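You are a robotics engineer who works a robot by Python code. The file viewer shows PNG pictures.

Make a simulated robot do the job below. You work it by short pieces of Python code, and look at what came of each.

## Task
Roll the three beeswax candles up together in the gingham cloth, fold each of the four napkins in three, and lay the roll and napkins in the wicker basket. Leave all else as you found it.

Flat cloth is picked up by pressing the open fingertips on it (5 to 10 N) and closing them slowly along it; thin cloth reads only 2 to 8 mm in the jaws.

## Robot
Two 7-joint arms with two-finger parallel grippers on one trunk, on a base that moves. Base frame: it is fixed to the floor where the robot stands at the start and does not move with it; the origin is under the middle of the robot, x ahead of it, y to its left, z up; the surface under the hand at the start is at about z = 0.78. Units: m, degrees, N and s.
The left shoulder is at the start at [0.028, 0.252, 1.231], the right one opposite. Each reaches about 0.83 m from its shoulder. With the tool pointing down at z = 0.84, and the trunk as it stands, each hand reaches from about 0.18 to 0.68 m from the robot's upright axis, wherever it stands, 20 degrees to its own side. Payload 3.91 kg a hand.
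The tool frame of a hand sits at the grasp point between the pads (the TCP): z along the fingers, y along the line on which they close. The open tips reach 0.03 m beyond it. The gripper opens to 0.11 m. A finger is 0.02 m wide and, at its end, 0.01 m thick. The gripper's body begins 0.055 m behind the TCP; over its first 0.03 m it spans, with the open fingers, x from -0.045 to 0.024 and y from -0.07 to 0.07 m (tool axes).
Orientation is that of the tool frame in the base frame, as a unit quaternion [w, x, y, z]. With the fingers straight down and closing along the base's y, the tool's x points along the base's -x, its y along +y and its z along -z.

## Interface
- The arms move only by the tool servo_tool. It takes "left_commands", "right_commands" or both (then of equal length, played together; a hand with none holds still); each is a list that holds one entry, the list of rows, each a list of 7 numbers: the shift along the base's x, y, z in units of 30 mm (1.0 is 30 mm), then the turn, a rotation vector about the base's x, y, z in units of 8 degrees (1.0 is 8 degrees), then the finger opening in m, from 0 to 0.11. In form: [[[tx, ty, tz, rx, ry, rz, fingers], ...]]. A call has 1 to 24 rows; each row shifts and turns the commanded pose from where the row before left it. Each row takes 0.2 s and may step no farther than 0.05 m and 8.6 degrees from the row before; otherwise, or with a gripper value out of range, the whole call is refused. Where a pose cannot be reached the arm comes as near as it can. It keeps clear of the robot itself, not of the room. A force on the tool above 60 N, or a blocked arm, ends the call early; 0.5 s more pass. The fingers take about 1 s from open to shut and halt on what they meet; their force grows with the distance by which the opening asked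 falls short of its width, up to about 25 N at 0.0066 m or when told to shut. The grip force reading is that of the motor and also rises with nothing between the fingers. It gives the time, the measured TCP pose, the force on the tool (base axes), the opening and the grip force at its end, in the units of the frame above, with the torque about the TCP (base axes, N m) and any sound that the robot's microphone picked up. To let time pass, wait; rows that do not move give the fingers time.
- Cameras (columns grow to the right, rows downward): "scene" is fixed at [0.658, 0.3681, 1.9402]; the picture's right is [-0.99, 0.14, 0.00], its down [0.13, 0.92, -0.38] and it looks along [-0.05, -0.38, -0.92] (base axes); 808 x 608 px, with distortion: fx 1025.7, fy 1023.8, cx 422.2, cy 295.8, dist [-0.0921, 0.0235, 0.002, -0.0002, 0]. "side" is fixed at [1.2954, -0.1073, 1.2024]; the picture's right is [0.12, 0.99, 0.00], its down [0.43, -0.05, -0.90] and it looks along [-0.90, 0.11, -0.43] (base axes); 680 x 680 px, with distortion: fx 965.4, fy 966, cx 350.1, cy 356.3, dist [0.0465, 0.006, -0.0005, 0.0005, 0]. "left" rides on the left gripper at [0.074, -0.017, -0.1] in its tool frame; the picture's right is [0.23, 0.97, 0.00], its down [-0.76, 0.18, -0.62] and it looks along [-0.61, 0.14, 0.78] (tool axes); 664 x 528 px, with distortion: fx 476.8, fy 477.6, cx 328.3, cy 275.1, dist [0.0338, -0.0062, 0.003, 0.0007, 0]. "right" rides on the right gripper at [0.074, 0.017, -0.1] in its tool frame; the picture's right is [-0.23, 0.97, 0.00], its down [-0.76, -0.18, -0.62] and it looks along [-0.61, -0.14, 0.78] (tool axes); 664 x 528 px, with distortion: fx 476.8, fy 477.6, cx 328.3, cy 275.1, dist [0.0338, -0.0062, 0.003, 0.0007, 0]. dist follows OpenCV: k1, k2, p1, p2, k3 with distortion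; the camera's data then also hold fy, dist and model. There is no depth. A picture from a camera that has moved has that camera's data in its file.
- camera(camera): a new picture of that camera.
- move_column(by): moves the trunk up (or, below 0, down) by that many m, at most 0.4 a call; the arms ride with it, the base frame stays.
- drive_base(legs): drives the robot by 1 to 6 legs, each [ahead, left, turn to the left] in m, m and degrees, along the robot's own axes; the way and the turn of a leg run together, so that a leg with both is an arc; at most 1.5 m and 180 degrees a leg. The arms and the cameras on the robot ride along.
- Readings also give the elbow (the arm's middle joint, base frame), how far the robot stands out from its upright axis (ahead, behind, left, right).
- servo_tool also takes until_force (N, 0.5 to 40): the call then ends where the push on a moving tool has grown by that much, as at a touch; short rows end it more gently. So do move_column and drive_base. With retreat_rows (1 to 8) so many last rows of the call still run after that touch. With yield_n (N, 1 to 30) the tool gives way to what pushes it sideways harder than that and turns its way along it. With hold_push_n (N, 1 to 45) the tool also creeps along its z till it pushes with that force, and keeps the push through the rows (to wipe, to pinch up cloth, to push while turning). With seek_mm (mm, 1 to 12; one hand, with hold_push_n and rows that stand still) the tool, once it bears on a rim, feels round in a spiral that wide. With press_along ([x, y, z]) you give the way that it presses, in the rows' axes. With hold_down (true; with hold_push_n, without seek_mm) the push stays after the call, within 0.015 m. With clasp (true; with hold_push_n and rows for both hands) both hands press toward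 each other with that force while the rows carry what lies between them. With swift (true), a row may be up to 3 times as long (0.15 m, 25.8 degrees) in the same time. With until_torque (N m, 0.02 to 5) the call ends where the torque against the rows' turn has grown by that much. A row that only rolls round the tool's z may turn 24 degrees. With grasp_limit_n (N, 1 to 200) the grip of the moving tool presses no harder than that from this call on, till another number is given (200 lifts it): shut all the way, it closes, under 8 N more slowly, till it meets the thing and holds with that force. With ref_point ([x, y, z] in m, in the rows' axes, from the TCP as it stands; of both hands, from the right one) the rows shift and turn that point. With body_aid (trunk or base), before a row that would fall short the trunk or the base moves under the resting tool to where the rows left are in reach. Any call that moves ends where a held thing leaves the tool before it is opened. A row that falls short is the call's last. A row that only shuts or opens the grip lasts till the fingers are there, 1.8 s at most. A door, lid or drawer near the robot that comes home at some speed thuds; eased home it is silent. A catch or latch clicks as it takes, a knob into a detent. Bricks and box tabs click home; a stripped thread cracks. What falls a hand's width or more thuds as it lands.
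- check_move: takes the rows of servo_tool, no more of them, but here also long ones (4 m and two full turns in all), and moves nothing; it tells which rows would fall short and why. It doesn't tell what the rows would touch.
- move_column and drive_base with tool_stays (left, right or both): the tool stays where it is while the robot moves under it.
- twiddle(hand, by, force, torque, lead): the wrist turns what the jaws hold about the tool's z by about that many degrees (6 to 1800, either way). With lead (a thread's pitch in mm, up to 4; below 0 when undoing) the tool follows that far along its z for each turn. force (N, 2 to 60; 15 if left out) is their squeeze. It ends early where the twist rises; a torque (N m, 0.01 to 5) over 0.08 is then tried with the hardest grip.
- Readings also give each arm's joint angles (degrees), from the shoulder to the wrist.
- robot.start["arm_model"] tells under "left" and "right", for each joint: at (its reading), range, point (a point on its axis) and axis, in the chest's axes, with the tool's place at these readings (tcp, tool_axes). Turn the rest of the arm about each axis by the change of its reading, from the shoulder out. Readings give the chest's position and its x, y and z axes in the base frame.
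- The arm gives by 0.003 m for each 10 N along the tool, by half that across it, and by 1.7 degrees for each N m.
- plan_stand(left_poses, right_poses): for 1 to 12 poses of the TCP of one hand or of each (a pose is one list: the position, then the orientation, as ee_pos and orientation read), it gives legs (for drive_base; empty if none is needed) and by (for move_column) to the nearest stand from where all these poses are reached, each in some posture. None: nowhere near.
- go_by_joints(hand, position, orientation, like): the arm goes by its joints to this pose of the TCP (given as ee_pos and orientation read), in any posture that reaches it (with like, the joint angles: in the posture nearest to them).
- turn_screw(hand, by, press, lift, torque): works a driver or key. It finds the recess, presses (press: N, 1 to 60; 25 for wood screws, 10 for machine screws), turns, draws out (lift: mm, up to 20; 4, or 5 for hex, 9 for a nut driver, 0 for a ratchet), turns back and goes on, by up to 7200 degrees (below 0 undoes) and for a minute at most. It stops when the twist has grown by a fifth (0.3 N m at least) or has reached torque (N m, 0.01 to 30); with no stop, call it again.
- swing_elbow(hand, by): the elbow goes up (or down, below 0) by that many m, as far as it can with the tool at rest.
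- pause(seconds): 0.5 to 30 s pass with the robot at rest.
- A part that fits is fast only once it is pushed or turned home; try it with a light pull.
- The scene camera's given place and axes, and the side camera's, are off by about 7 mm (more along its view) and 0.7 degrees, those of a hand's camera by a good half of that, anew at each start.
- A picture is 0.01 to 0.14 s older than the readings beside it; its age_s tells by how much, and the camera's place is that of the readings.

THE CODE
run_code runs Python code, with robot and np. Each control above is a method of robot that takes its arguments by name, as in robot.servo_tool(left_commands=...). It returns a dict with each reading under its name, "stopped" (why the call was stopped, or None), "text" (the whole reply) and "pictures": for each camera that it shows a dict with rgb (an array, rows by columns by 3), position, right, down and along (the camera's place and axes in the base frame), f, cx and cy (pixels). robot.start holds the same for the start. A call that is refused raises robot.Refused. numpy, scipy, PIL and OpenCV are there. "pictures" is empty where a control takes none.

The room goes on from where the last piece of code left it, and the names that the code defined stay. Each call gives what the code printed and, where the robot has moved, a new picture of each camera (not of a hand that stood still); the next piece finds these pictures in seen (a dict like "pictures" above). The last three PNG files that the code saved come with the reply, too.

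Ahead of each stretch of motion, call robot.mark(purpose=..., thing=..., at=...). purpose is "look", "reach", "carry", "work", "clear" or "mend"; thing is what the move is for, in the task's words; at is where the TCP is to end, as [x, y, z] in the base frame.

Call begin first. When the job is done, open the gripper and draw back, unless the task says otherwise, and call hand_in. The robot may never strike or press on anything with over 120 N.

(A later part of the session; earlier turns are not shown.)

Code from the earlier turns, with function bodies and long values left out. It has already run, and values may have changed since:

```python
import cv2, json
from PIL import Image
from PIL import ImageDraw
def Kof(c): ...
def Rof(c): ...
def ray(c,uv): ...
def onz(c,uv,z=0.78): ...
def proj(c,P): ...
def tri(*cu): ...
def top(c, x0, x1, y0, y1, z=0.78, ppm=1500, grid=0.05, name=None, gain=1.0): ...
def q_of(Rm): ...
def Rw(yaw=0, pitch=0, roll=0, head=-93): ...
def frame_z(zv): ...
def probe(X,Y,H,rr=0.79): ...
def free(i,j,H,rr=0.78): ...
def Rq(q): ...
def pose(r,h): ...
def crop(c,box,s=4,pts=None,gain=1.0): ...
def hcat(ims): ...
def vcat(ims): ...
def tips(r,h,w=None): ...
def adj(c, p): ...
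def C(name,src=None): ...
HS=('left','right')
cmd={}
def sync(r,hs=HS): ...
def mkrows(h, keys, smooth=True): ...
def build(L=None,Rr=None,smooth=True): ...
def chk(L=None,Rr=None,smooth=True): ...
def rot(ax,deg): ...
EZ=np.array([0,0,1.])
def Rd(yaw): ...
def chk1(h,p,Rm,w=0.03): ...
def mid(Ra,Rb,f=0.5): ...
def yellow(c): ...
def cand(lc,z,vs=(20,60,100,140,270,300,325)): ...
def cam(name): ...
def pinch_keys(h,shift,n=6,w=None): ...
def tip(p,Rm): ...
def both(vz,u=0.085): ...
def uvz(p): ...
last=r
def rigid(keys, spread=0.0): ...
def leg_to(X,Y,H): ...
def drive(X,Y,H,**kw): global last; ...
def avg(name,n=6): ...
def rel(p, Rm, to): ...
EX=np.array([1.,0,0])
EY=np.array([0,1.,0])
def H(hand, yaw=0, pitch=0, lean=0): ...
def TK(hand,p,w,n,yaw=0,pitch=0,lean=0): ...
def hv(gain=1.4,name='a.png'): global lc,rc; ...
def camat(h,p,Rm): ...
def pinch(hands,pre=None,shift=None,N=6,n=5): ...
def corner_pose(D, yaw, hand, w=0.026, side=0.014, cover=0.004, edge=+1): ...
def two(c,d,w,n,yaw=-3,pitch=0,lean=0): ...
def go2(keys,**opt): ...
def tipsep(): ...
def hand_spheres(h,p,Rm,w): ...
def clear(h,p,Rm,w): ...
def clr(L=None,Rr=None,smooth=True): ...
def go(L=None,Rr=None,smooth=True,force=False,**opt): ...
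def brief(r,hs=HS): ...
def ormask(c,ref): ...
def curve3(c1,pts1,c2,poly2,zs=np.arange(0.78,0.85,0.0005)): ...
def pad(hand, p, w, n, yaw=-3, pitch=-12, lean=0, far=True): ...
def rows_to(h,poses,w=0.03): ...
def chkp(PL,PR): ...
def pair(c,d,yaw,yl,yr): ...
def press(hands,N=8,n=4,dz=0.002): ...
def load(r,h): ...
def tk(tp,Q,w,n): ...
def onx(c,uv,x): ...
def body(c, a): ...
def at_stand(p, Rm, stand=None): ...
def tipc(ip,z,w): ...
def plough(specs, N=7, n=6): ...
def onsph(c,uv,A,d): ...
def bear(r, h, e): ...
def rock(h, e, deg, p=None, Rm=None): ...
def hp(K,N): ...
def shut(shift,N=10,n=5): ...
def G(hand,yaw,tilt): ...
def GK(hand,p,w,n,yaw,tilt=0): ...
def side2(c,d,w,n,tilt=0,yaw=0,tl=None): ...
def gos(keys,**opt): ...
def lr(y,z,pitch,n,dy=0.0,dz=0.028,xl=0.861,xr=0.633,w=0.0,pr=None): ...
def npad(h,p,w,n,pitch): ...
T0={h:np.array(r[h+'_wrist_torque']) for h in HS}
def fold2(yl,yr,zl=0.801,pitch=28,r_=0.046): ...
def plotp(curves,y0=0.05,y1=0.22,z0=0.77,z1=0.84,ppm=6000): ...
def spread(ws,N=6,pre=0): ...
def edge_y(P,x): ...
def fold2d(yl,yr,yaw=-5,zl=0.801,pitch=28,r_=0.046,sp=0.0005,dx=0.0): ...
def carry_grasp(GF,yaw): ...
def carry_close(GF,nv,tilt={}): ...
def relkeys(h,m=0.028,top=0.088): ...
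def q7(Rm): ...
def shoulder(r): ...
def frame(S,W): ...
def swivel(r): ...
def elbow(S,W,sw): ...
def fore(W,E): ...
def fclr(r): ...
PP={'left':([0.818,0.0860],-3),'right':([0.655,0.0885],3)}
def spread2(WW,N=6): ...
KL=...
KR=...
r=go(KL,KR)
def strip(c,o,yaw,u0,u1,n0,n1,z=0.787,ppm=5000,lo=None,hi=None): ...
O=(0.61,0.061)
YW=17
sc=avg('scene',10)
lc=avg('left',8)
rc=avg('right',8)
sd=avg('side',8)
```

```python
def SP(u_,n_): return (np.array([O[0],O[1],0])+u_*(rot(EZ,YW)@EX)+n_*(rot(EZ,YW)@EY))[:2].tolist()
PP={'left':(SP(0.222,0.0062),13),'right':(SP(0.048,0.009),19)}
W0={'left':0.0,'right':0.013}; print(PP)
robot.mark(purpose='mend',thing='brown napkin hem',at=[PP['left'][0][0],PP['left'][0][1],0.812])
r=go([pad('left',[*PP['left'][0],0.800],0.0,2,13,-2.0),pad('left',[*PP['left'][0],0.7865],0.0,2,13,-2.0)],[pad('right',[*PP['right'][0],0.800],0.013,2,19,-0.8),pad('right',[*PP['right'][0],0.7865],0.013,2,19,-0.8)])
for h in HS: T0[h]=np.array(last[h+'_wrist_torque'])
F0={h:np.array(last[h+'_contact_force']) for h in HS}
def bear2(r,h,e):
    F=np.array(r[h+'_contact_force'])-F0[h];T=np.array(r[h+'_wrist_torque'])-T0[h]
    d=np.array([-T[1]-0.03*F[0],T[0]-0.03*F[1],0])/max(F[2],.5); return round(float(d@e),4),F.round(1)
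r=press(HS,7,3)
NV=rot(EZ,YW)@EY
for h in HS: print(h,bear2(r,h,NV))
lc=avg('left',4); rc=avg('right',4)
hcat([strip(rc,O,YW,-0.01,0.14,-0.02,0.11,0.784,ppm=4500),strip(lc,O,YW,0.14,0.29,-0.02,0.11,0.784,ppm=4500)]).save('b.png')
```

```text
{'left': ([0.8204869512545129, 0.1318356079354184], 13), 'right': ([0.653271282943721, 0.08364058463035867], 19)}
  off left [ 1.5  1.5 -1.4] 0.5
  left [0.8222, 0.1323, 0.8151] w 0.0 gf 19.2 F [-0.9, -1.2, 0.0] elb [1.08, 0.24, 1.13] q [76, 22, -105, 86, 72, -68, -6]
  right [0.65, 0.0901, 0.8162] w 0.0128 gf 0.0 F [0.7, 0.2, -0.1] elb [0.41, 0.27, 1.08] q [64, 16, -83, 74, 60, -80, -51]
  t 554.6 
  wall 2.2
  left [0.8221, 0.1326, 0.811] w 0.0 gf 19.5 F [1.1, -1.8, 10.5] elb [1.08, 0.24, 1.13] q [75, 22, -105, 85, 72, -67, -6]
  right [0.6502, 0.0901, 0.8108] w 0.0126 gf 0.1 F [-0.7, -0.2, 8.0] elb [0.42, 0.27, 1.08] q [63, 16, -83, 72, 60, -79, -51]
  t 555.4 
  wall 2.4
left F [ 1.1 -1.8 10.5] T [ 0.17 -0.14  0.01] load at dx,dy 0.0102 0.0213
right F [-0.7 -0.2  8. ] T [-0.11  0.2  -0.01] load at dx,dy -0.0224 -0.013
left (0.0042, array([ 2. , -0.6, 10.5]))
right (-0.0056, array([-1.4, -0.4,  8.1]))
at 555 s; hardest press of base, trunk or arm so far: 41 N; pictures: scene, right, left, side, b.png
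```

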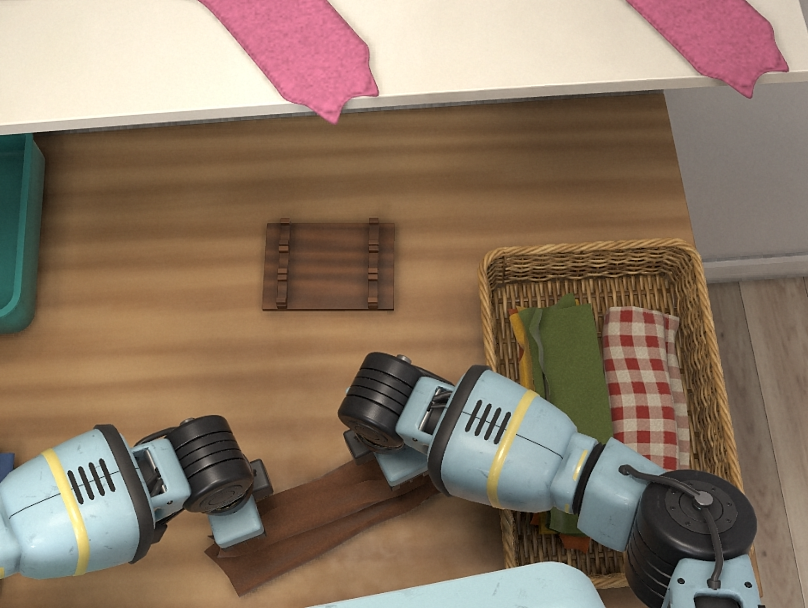

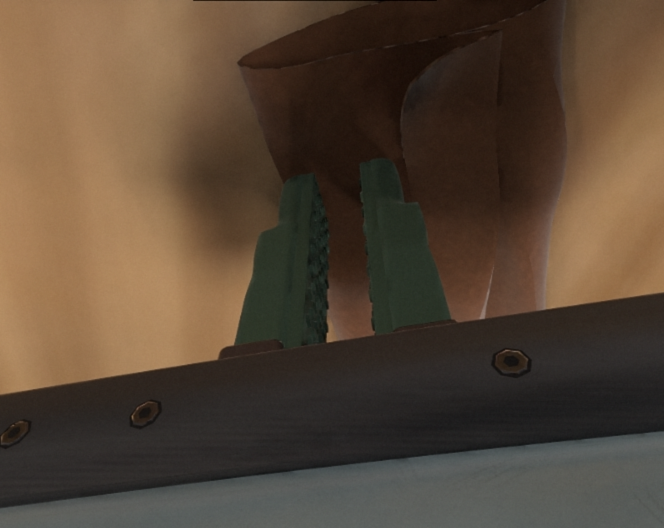

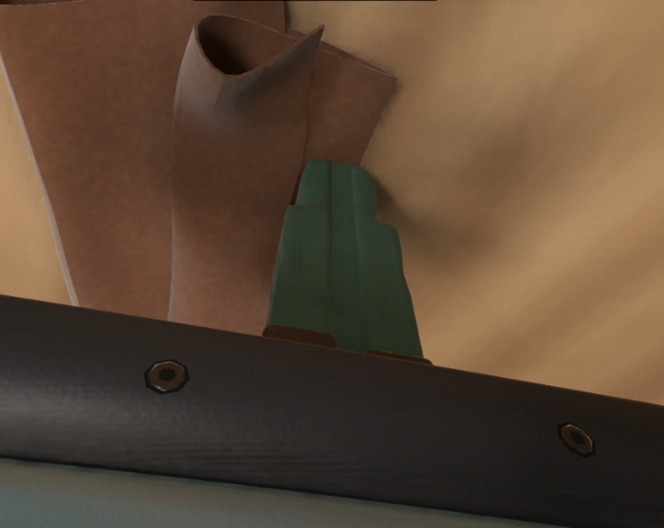

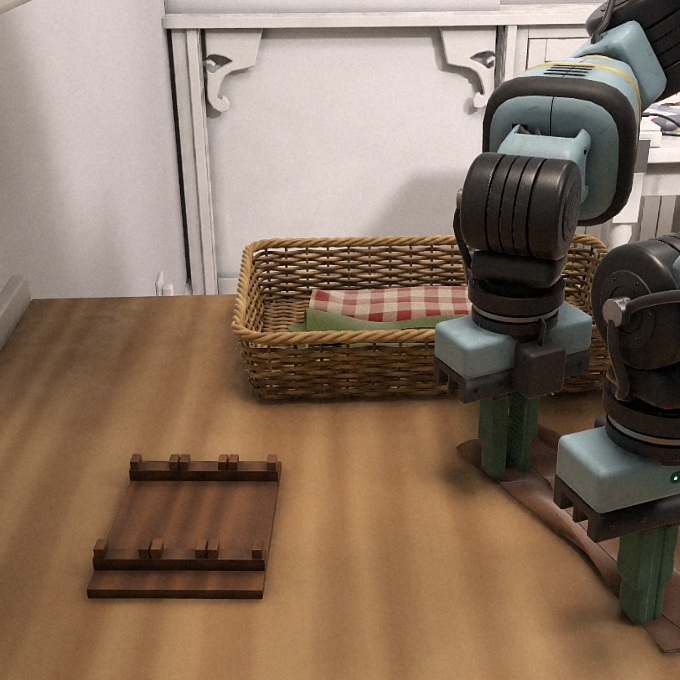

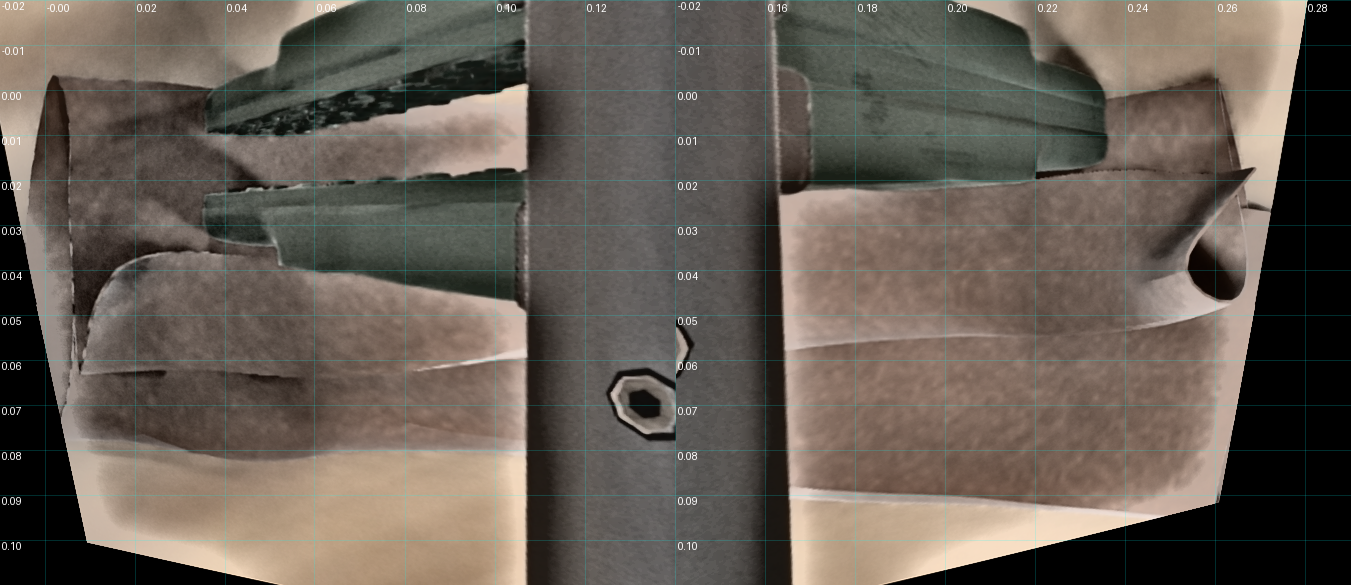

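```python
p,Rm=rock('left',NV,-3.0)
r=hp({'left':[(p,Rm,None,1),(None,None,None,1)]},7)
print(bear2(r,'left',NV), r['left_wrist_torque'],T0['left'])
```

```text
left [0.8225, 0.1307, 0.8109] w 0.0 gf 20.4 F [0.2, -1.6, 7.0] elb [1.08, 0.24, 1.13] q [75, 21, -104, 83, 75, -68, -10]
  t 556.0 
  wall 2.2
(-0.0005, array([ 1.1, -0.4,  7. ])) [0.14, -0.16, 0.0] [ 0.16 -0.14  0.02]
at 556 s; hardest press of base, trunk or arm so far: 41 N; pictures: scene, left, side
```

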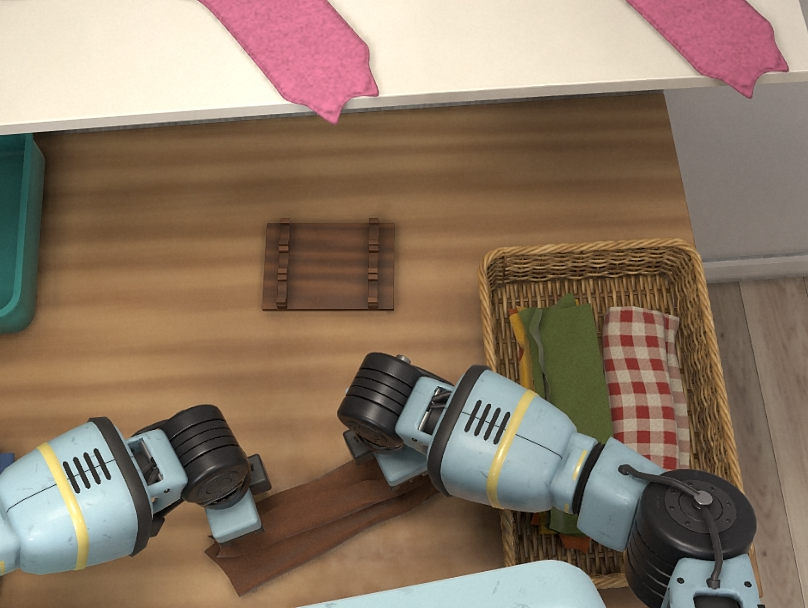

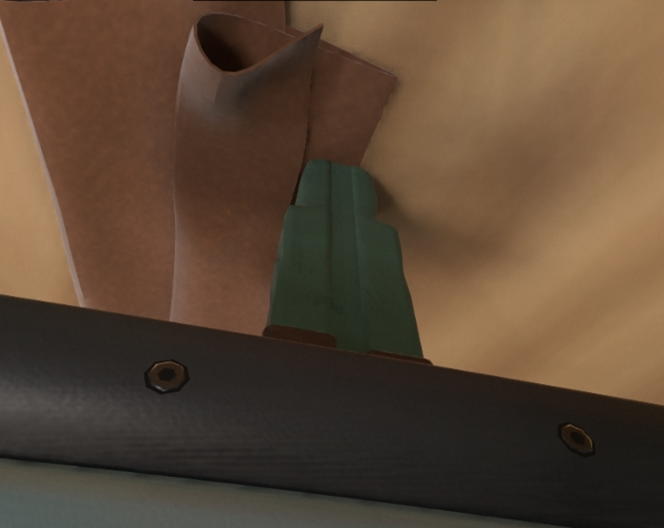

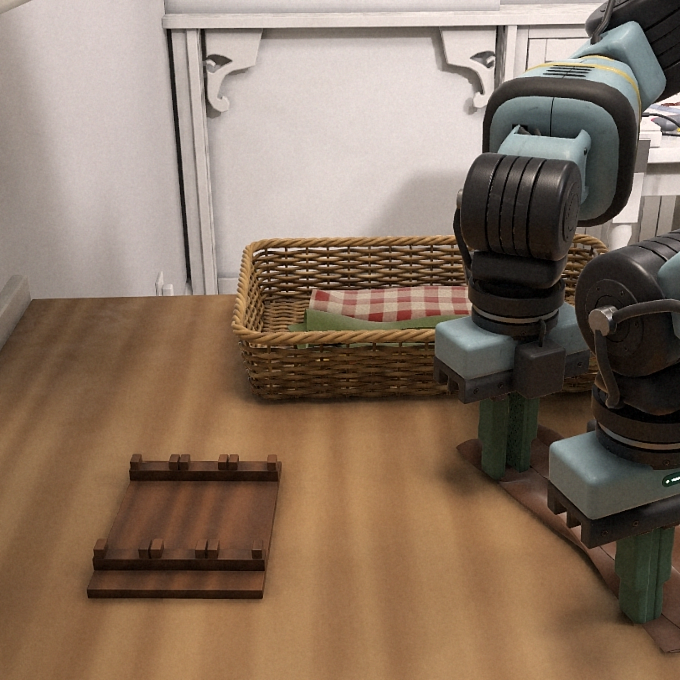

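```python
robot.mark(purpose='work',thing='brown napkin hem',at=[0.820,0.140,0.812])
r=spread2({'left':[(0.006,-4.8,1),(0.018,-3.6,2)],'right':[(0.018,-0.8,1),(0.030,-0.6,2)]},7)
for h in HS: print(h,bear2(r,h,NV))
lc=avg('left',4); rc=avg('right',4)
hcat([strip(rc,O,YW,-0.01,0.14,-0.02,0.11,0.784,ppm=4500),strip(lc,O,YW,0.14,0.29,-0.02,0.11,0.784,ppm=4500)]).save('b.png')
```

```text
left [0.8187, 0.1387, 0.8115] w 0.0177 gf 0.3 F [-0.6, -2.1, 4.5] elb [1.08, 0.24, 1.13] q [74, 22, -104, 86, 73, -67, -7]
  right [0.6496, 0.0959, 0.8109] w 0.0298 gf 0.6 F [1.0, -1.3, 5.6] elb [0.41, 0.27, 1.08] q [63, 17, -83, 76, 59, -79, -50]
  t 557.1 
  wall 4.1
left (-0.0139, array([ 0.3, -0.9,  4.5]))
right (-0.0106, array([ 0.3, -1.5,  5.7]))
at 557 s; hardest press of base, trunk or arm so far: 41 N; pictures: scene, right, left, side, b.png
```

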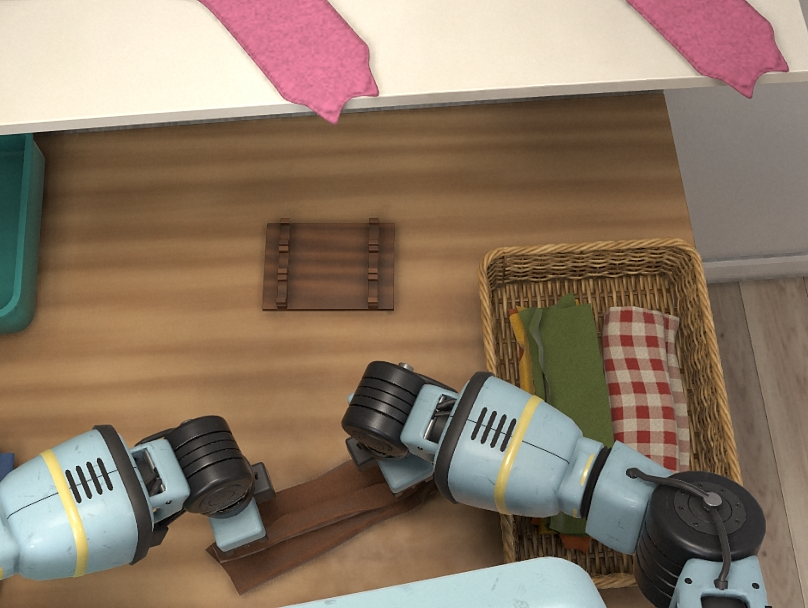

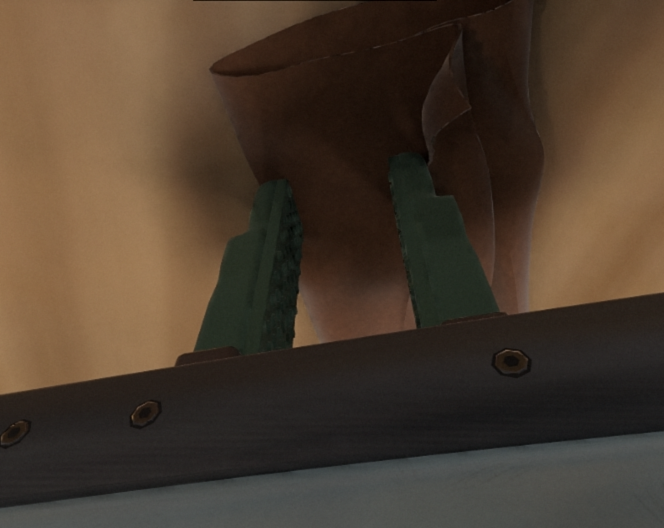

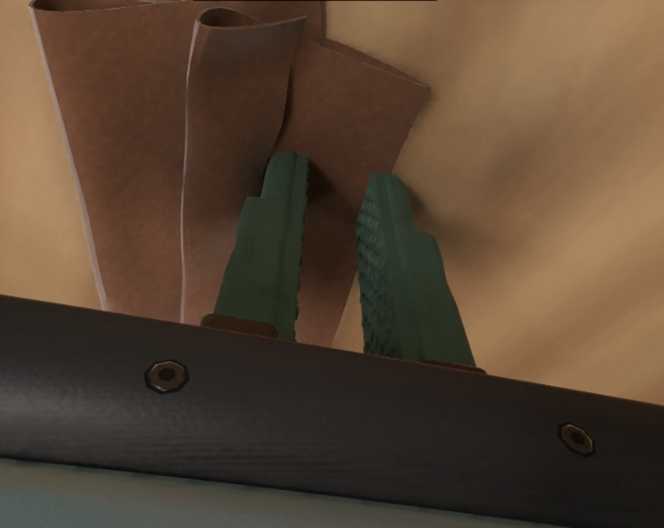

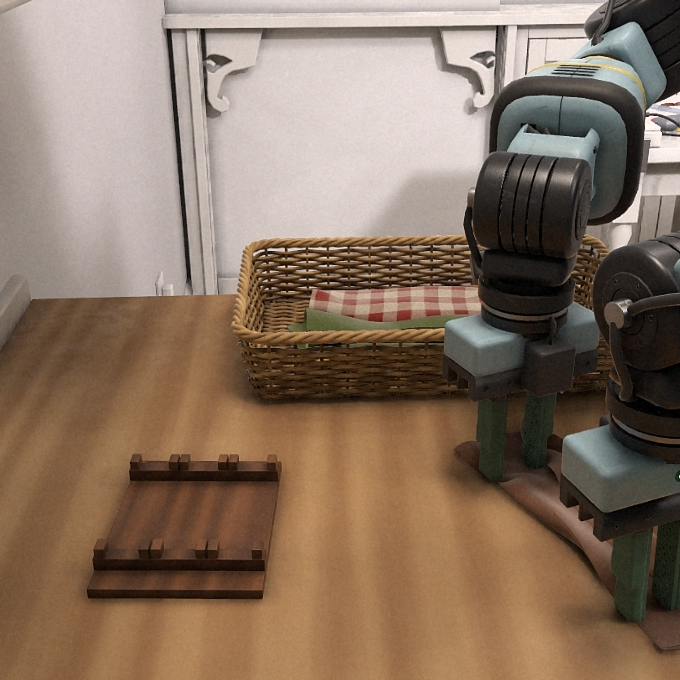

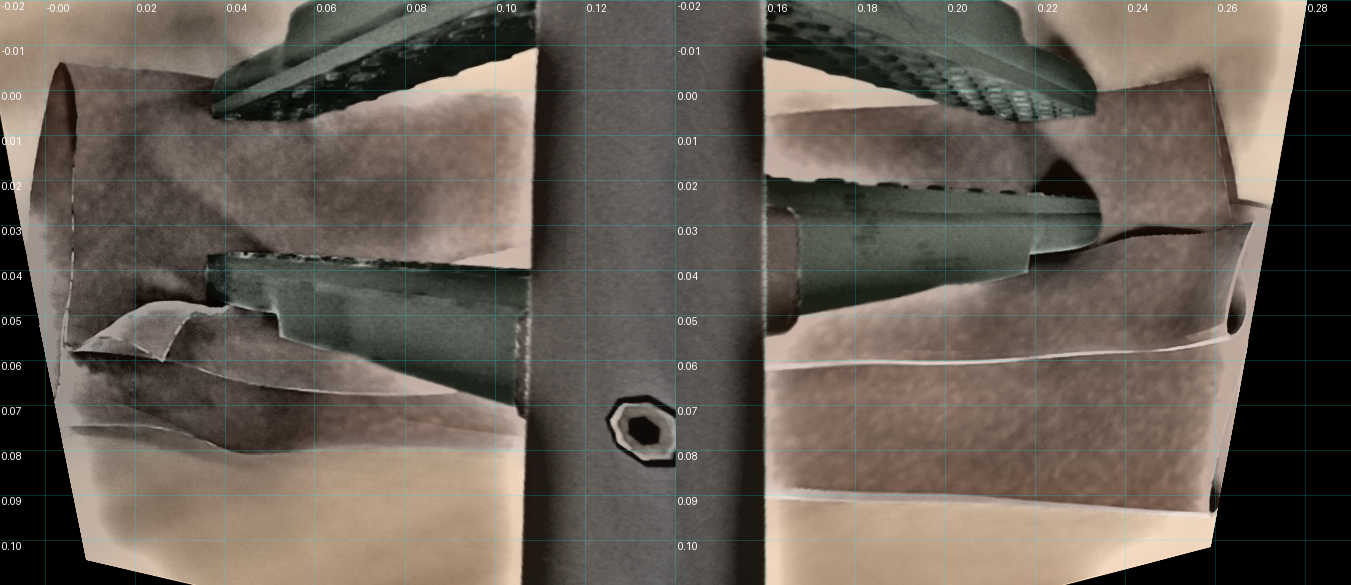

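```python
r=spread2({'left':[(0.038,-2.1,2),(0.060,-1.4,3),(0.082,-1.05,3)],'right':[(0.044,-0.55,2),(0.060,-0.45,3),(0.078,-0.35,3)]},7)
for h in HS: print(h,bear2(r,h,NV))
lc=avg('left',4); rc=avg('right',4); sc=avg('scene',4)
hcat([strip(rc,O,YW,-0.01,0.14,-0.02,0.12,0.784,ppm=4500),strip(lc,O,YW,0.14,0.29,-0.02,0.12,0.784,ppm=4500)]).save('b.png')
strip(sc,O,YW,-0.01,0.29,-0.02,0.12,ppm=4500).save('a.png')
```

```text
left [0.8115, 0.1712, 0.8106] w 0.082 gf 0.1 F [-0.9, -3.1, 7.1] elb [1.08, 0.25, 1.13] q [74, 23, -106, 94, 67, -68, 2]
  right [0.6405, 0.1204, 0.8105] w 0.0777 gf 0.3 F [1.6, -1.7, 7.9] elb [0.39, 0.28, 1.07] q [61, 21, -83, 83, 57, -79, -46]
  t 559.2 
  wall 7.1
left (0.0406, array([ 0. , -1.9,  7.1]))
right (-0.0247, array([ 0.9, -1.9,  8. ]))
at 559 s; hardest press of base, trunk or arm so far: 41 N; pictures: scene, right, left, side, b.png, a.png
```

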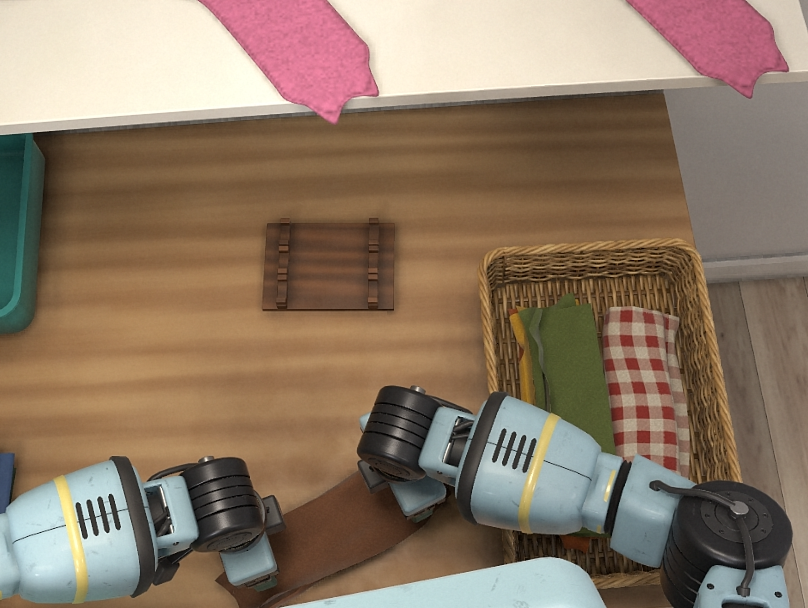

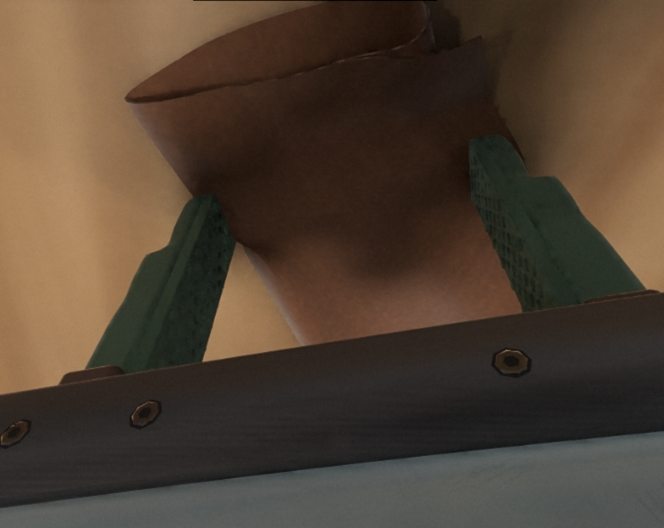

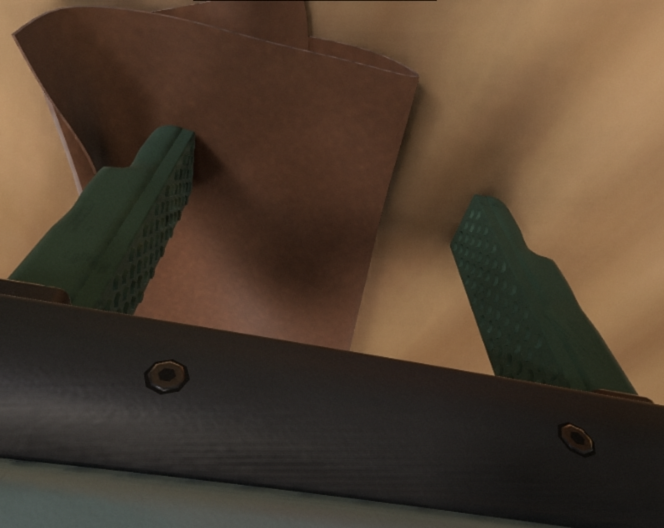

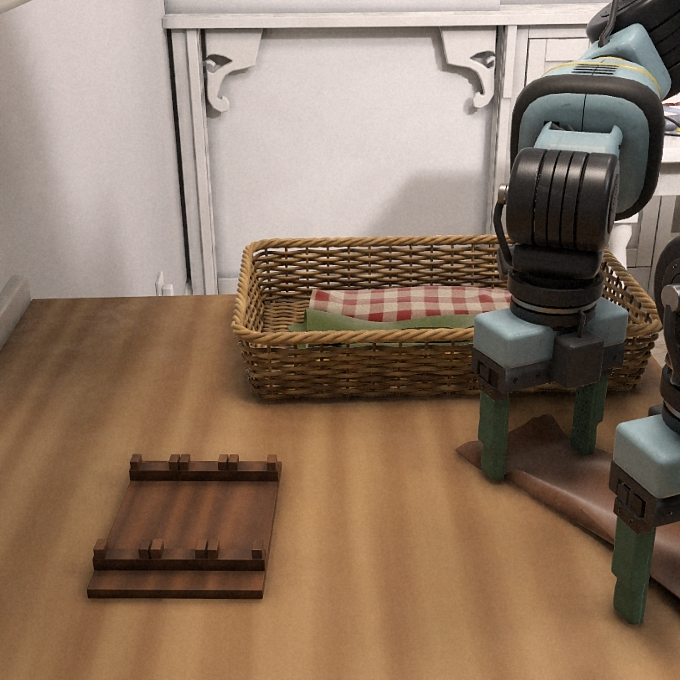

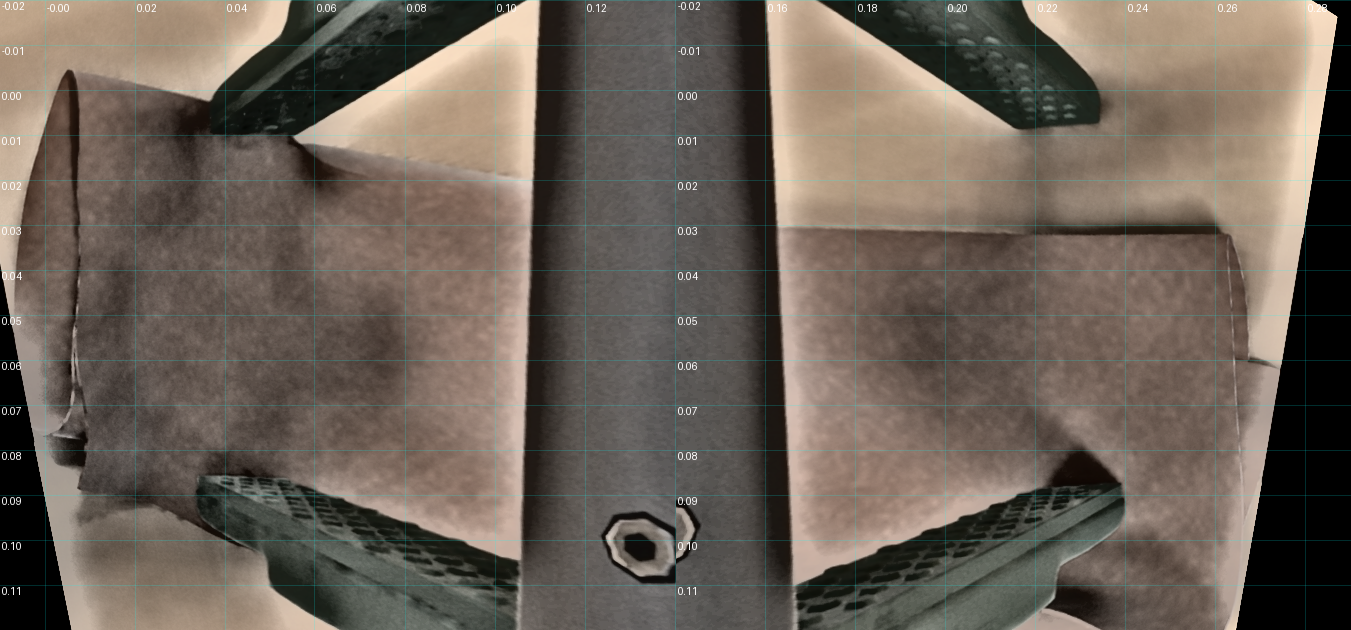

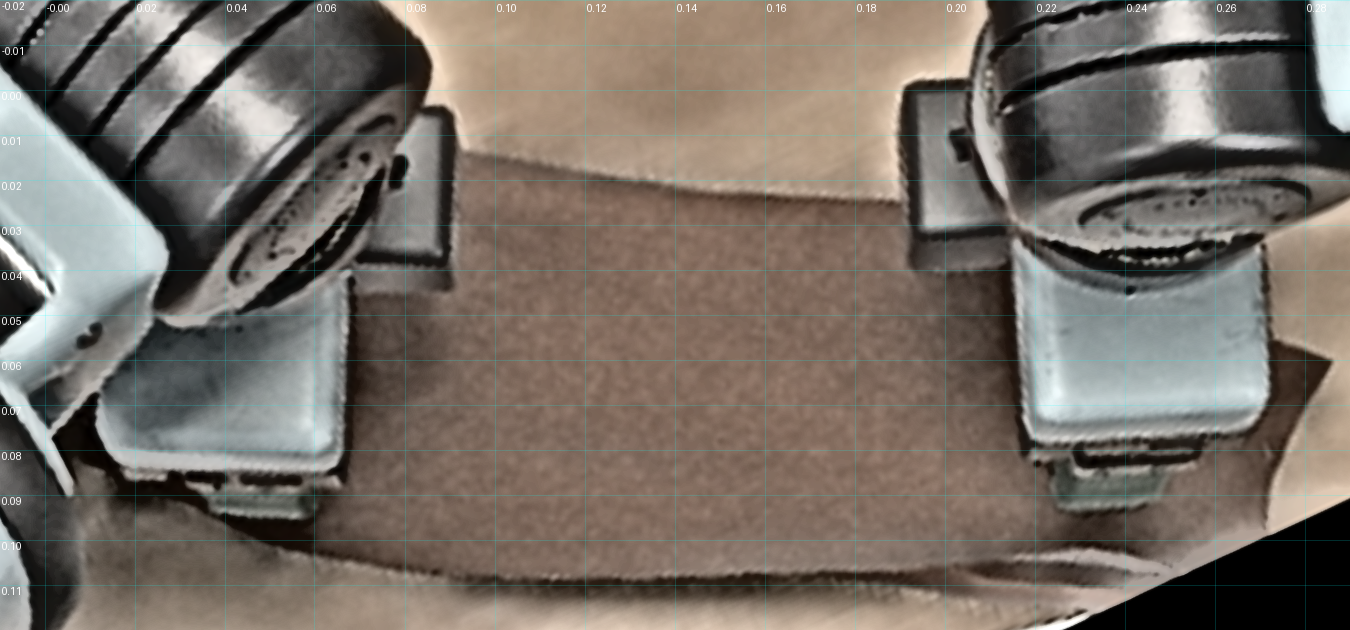

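```python
gl=np.array([*SP(0.228,0.107),0]); gr=np.array([*SP(0.046,0.084),0]); print(gl,gr)
KL=[(cmd['left'][0]+0.016*EZ,None,0.080,2),TK('left',(gl+cmd['left'][0]*[1,1,0])/2+0.814*EZ,0.055,2,17,1),TK('left',gl+0.812*EZ,0.034,2,20,2.5)]
KR=[(cmd['right'][0]+0.016*EZ,None,0.076,2),TK('right',(gr+cmd['right'][0]*[1,1,0])/2+0.814*EZ,0.055,2,22,1),TK('right',gr+0.812*EZ,0.034,2,25,2.3)]
print(clr(KL,KR))
robot.mark(purpose='reach',thing='brown napkin',at=[float(gl[0]),float(gl[1]),0.842])
r=go(KL,KR)
lc=avg('left',4); rc=avg('right',4); sc=avg('scene',4)
hcat([strip(rc,O,YW,-0.02,0.13,-0.01,0.14,0.785,ppm=4500),strip(lc,O,YW,0.14,0.29,-0.01,0.14,0.785,ppm=4500)]).save('b.png')
strip(sc,O,YW,-0.01,0.29,-0.01,0.14,ppm=4500).save('a.png')
```

```text
[0.79675371 0.22998536 0.        ] [0.6294308 0.1547787 0.       ]
{'left': [0.205, 0.274, 0.088], 'right': [0.038, 0.226, 0.089]}
  off right [-1.2  2.  -0.6] 0.8
  left [0.7964, 0.2317, 0.8413] w 0.0339 gf 0.0 F [-0.6, -0.9, 0.1] elb [1.09, 0.25, 1.13] q [74, 23, -106, 109, 58, -75, 24]
  right [0.6277, 0.1579, 0.8414] w 0.0337 gf 0.0 F [0.7, 0.0, -0.1] elb [0.35, 0.29, 1.08] q [61, 28, -84, 98, 56, -83, -45]
  t 561.5 
  wall 4.2
at 562 s; hardest press of base, trunk or arm so far: 41 N; pictures: scene, right, left, side, b.png, a.png
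```

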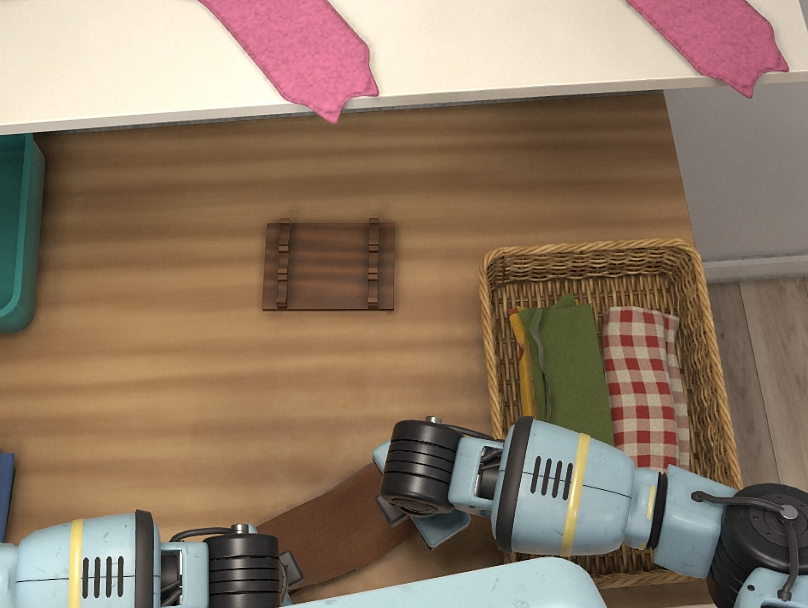

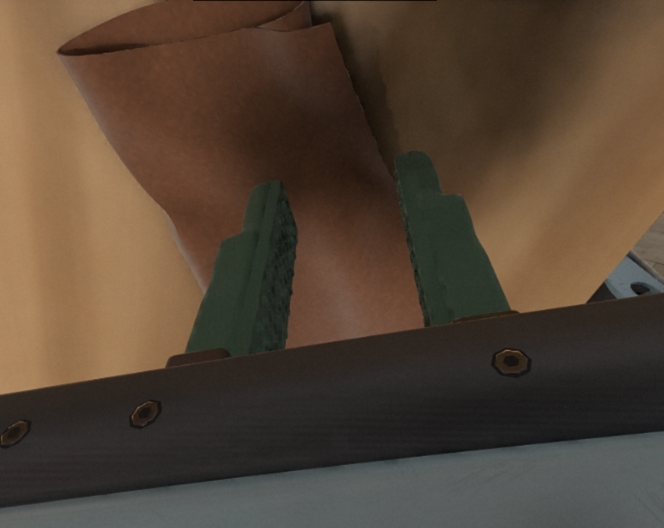

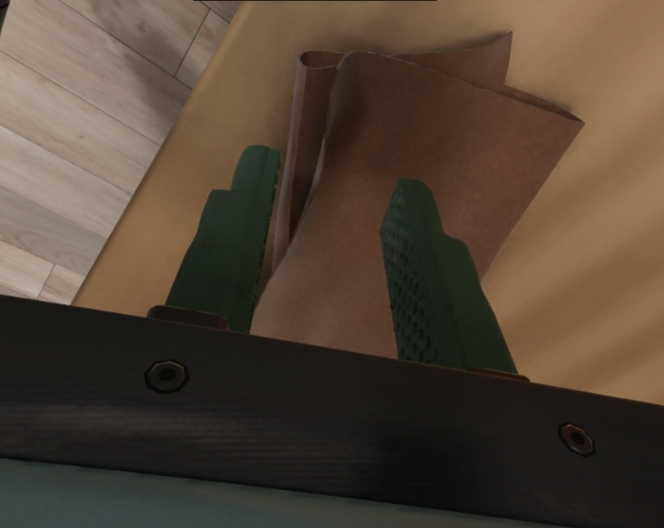

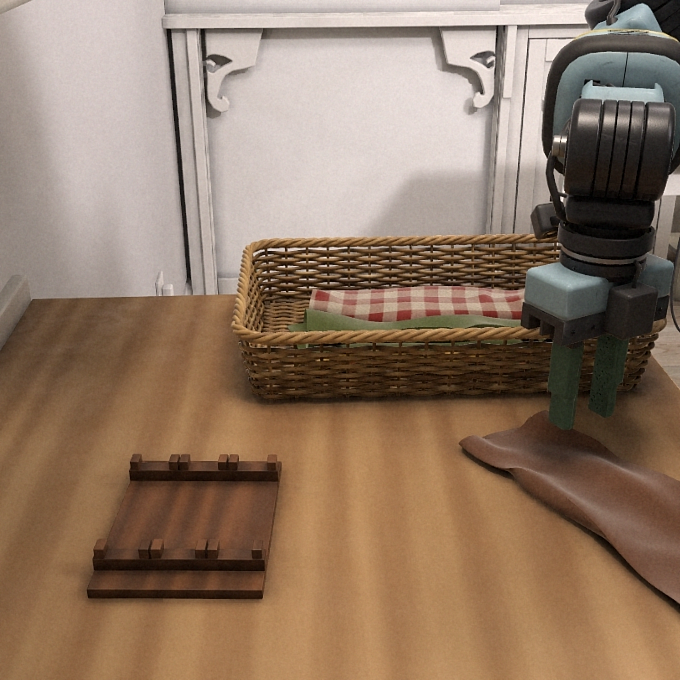

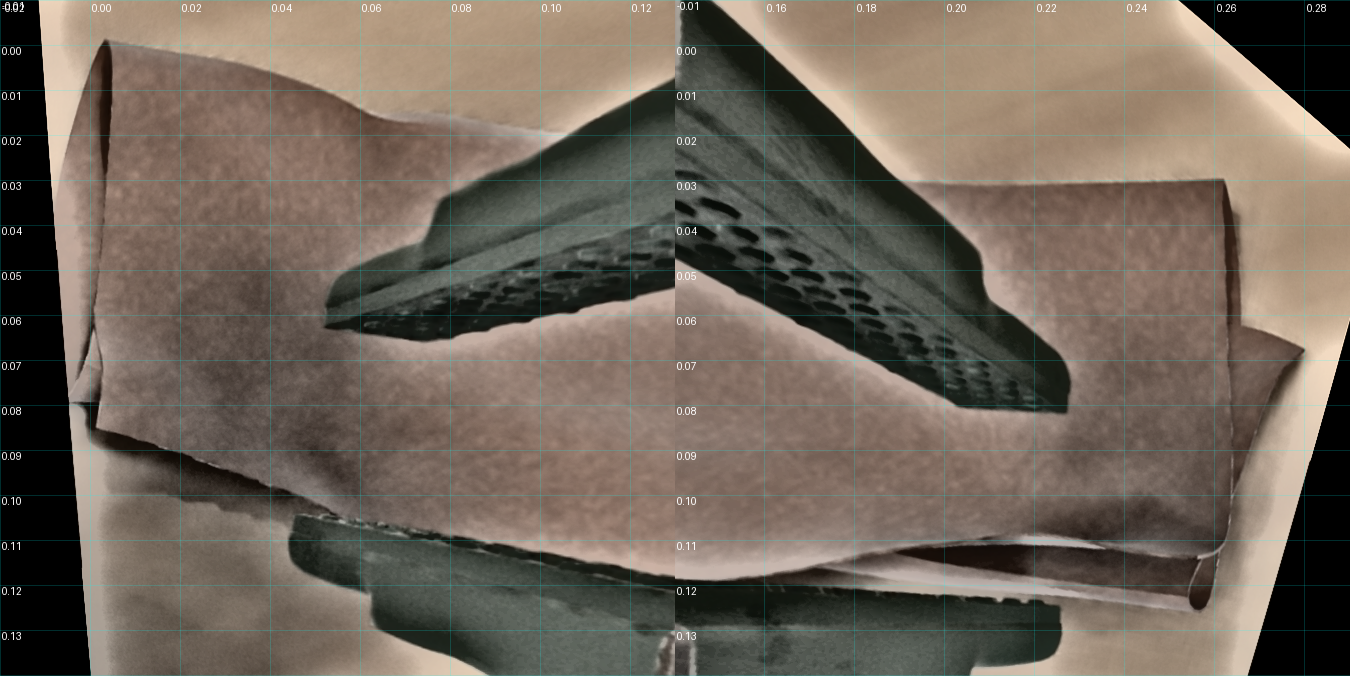

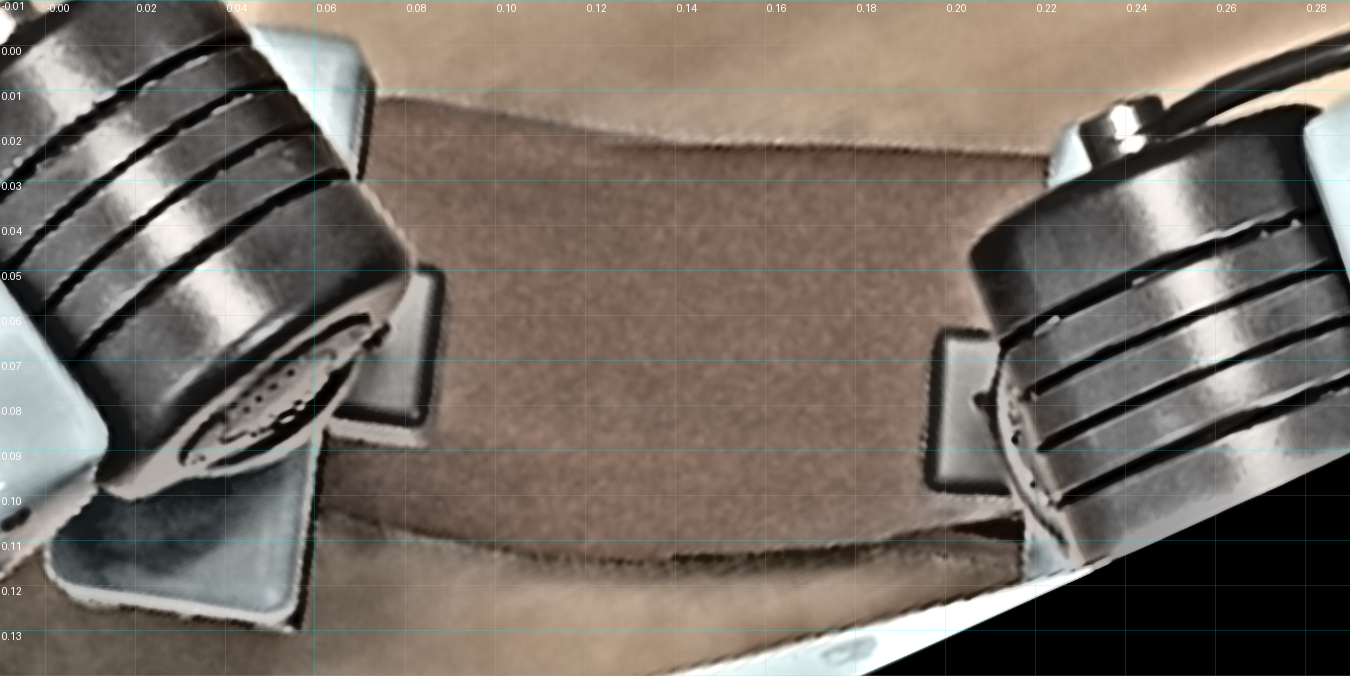

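```python
GF={'left':(np.array([*SP(0.223,0.123),0]),0.036,2.3),'right':(np.array([*SP(0.038,0.0972),0]),0.036,2.2)}
print(GF)
robot.mark(purpose='reach',thing='brown napkin',at=[0.793,0.231,0.812])
nv=carry_grasp(GF,24)
hv(1.8)
```

```text
{'left': (array([0.78729424, 0.24382438, 0.        ]), 0.036, 2.3), 'right': (array([0.61792105, 0.16506295, 0.        ]), 0.036, 2.2)}
  off right [-1.5  1.9 -0.6] 0.8
  left [0.7931, 0.2335, 0.8146] w 0.0369 gf 0.1 F [-0.7, -0.8, 0.1] elb [1.08, 0.25, 1.11] q [71, 22, -107, 105, 56, -74, 27]
  right [0.6214, 0.1557, 0.8149] w 0.0367 gf 0.0 F [0.7, 0.1, -0.2] elb [0.35, 0.3, 1.07] q [59, 27, -85, 94, 54, -80, -46]
  t 562.7 
  wall 2.6
  left [0.7931, 0.2336, 0.8113] w 0.0366 gf 0.1 F [1.9, -2.2, 10.9] elb [1.08, 0.25, 1.11] q [70, 22, -107, 105, 56, -73, 26]
  right [0.6213, 0.1555, 0.8095] w 0.0362 gf 0.0 F [-2.3, 1.9, 13.5] elb [0.35, 0.3, 1.07] q [59, 27, -85, 94, 54, -79, -47]
  t 563.5 
  wall 2.4
left F [ 1.9 -2.2 10.9] T [ 0.25 -0.13  0.04] load at dx,dy 0.0067 0.029
right F [-2.3  1.9 13.5] T [-0.19  0.04 -0.03] load at dx,dy 0.0021 -0.0183
left 0.01864583670350279
right -0.019548978686844937
at 564 s; hardest press of base, trunk or arm so far: 41 N; pictures: scene, right, left, side, a.png
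```

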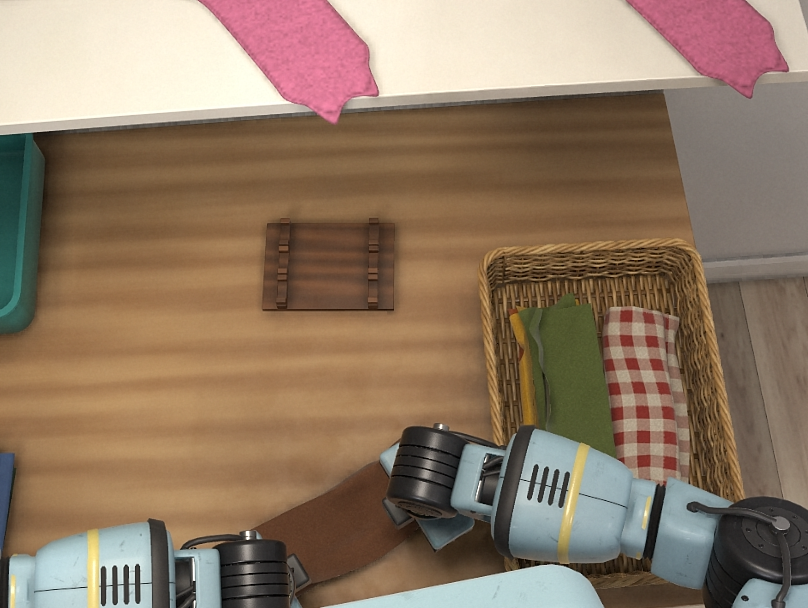

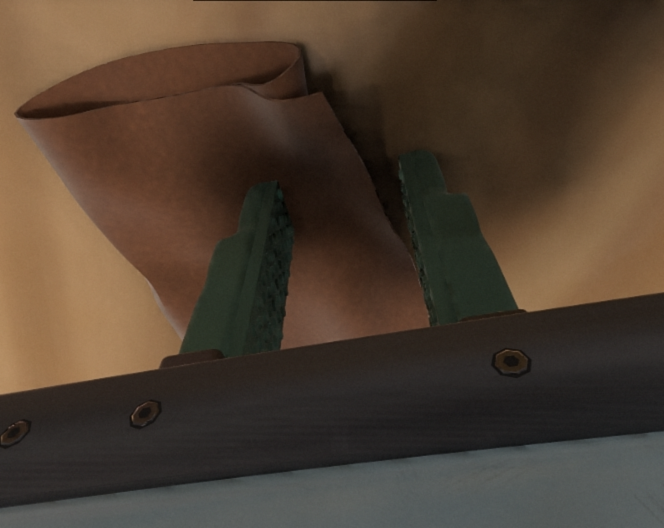

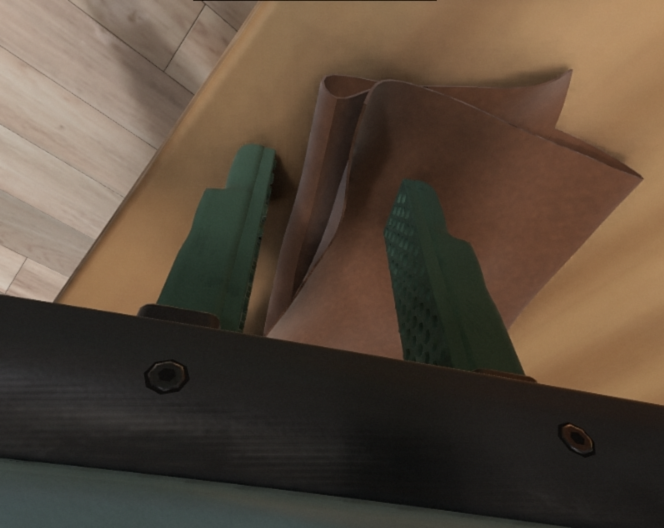

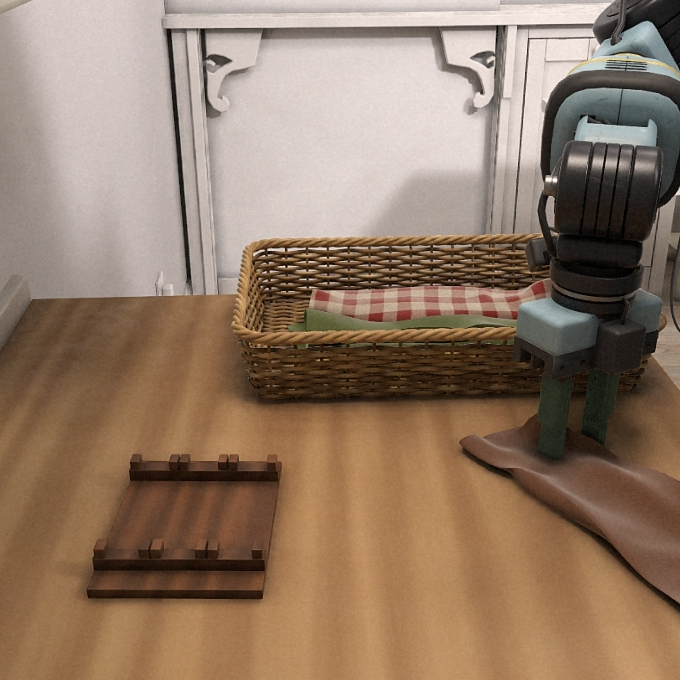

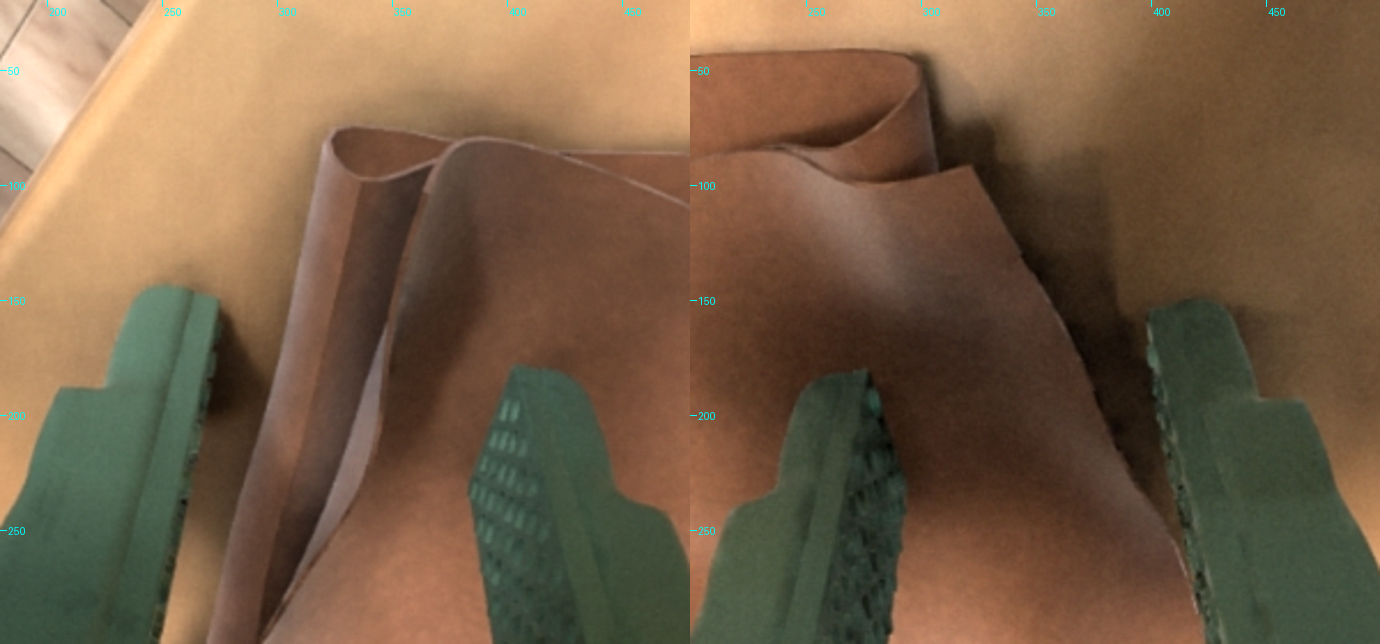

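```python
robot.mark(purpose='reach',thing='brown napkin',at=[0.799,0.217,0.812])
r=carry_close(GF,nv,{'left':-0.2,'right':0.9})
hv(1.8)
```

```text
left [0.7973, 0.2205, 0.8116] w 0.0024 gf 21.6 F [-1.7, 1.2, 9.7] elb [1.08, 0.25, 1.11] q [71, 23, -106, 103, 57, -72, 24]
  right [0.6278, 0.1424, 0.8103] w 0.0023 gf 15.8 F [0.0, 2.1, 8.1] elb [0.36, 0.29, 1.07] q [59, 26, -84, 91, 54, -78, -48]
  t 565.6 
  wall 12.1
at 566 s; hardest press of base, trunk or arm so far: 41 N; pictures: scene, right, left, side, a.png
```

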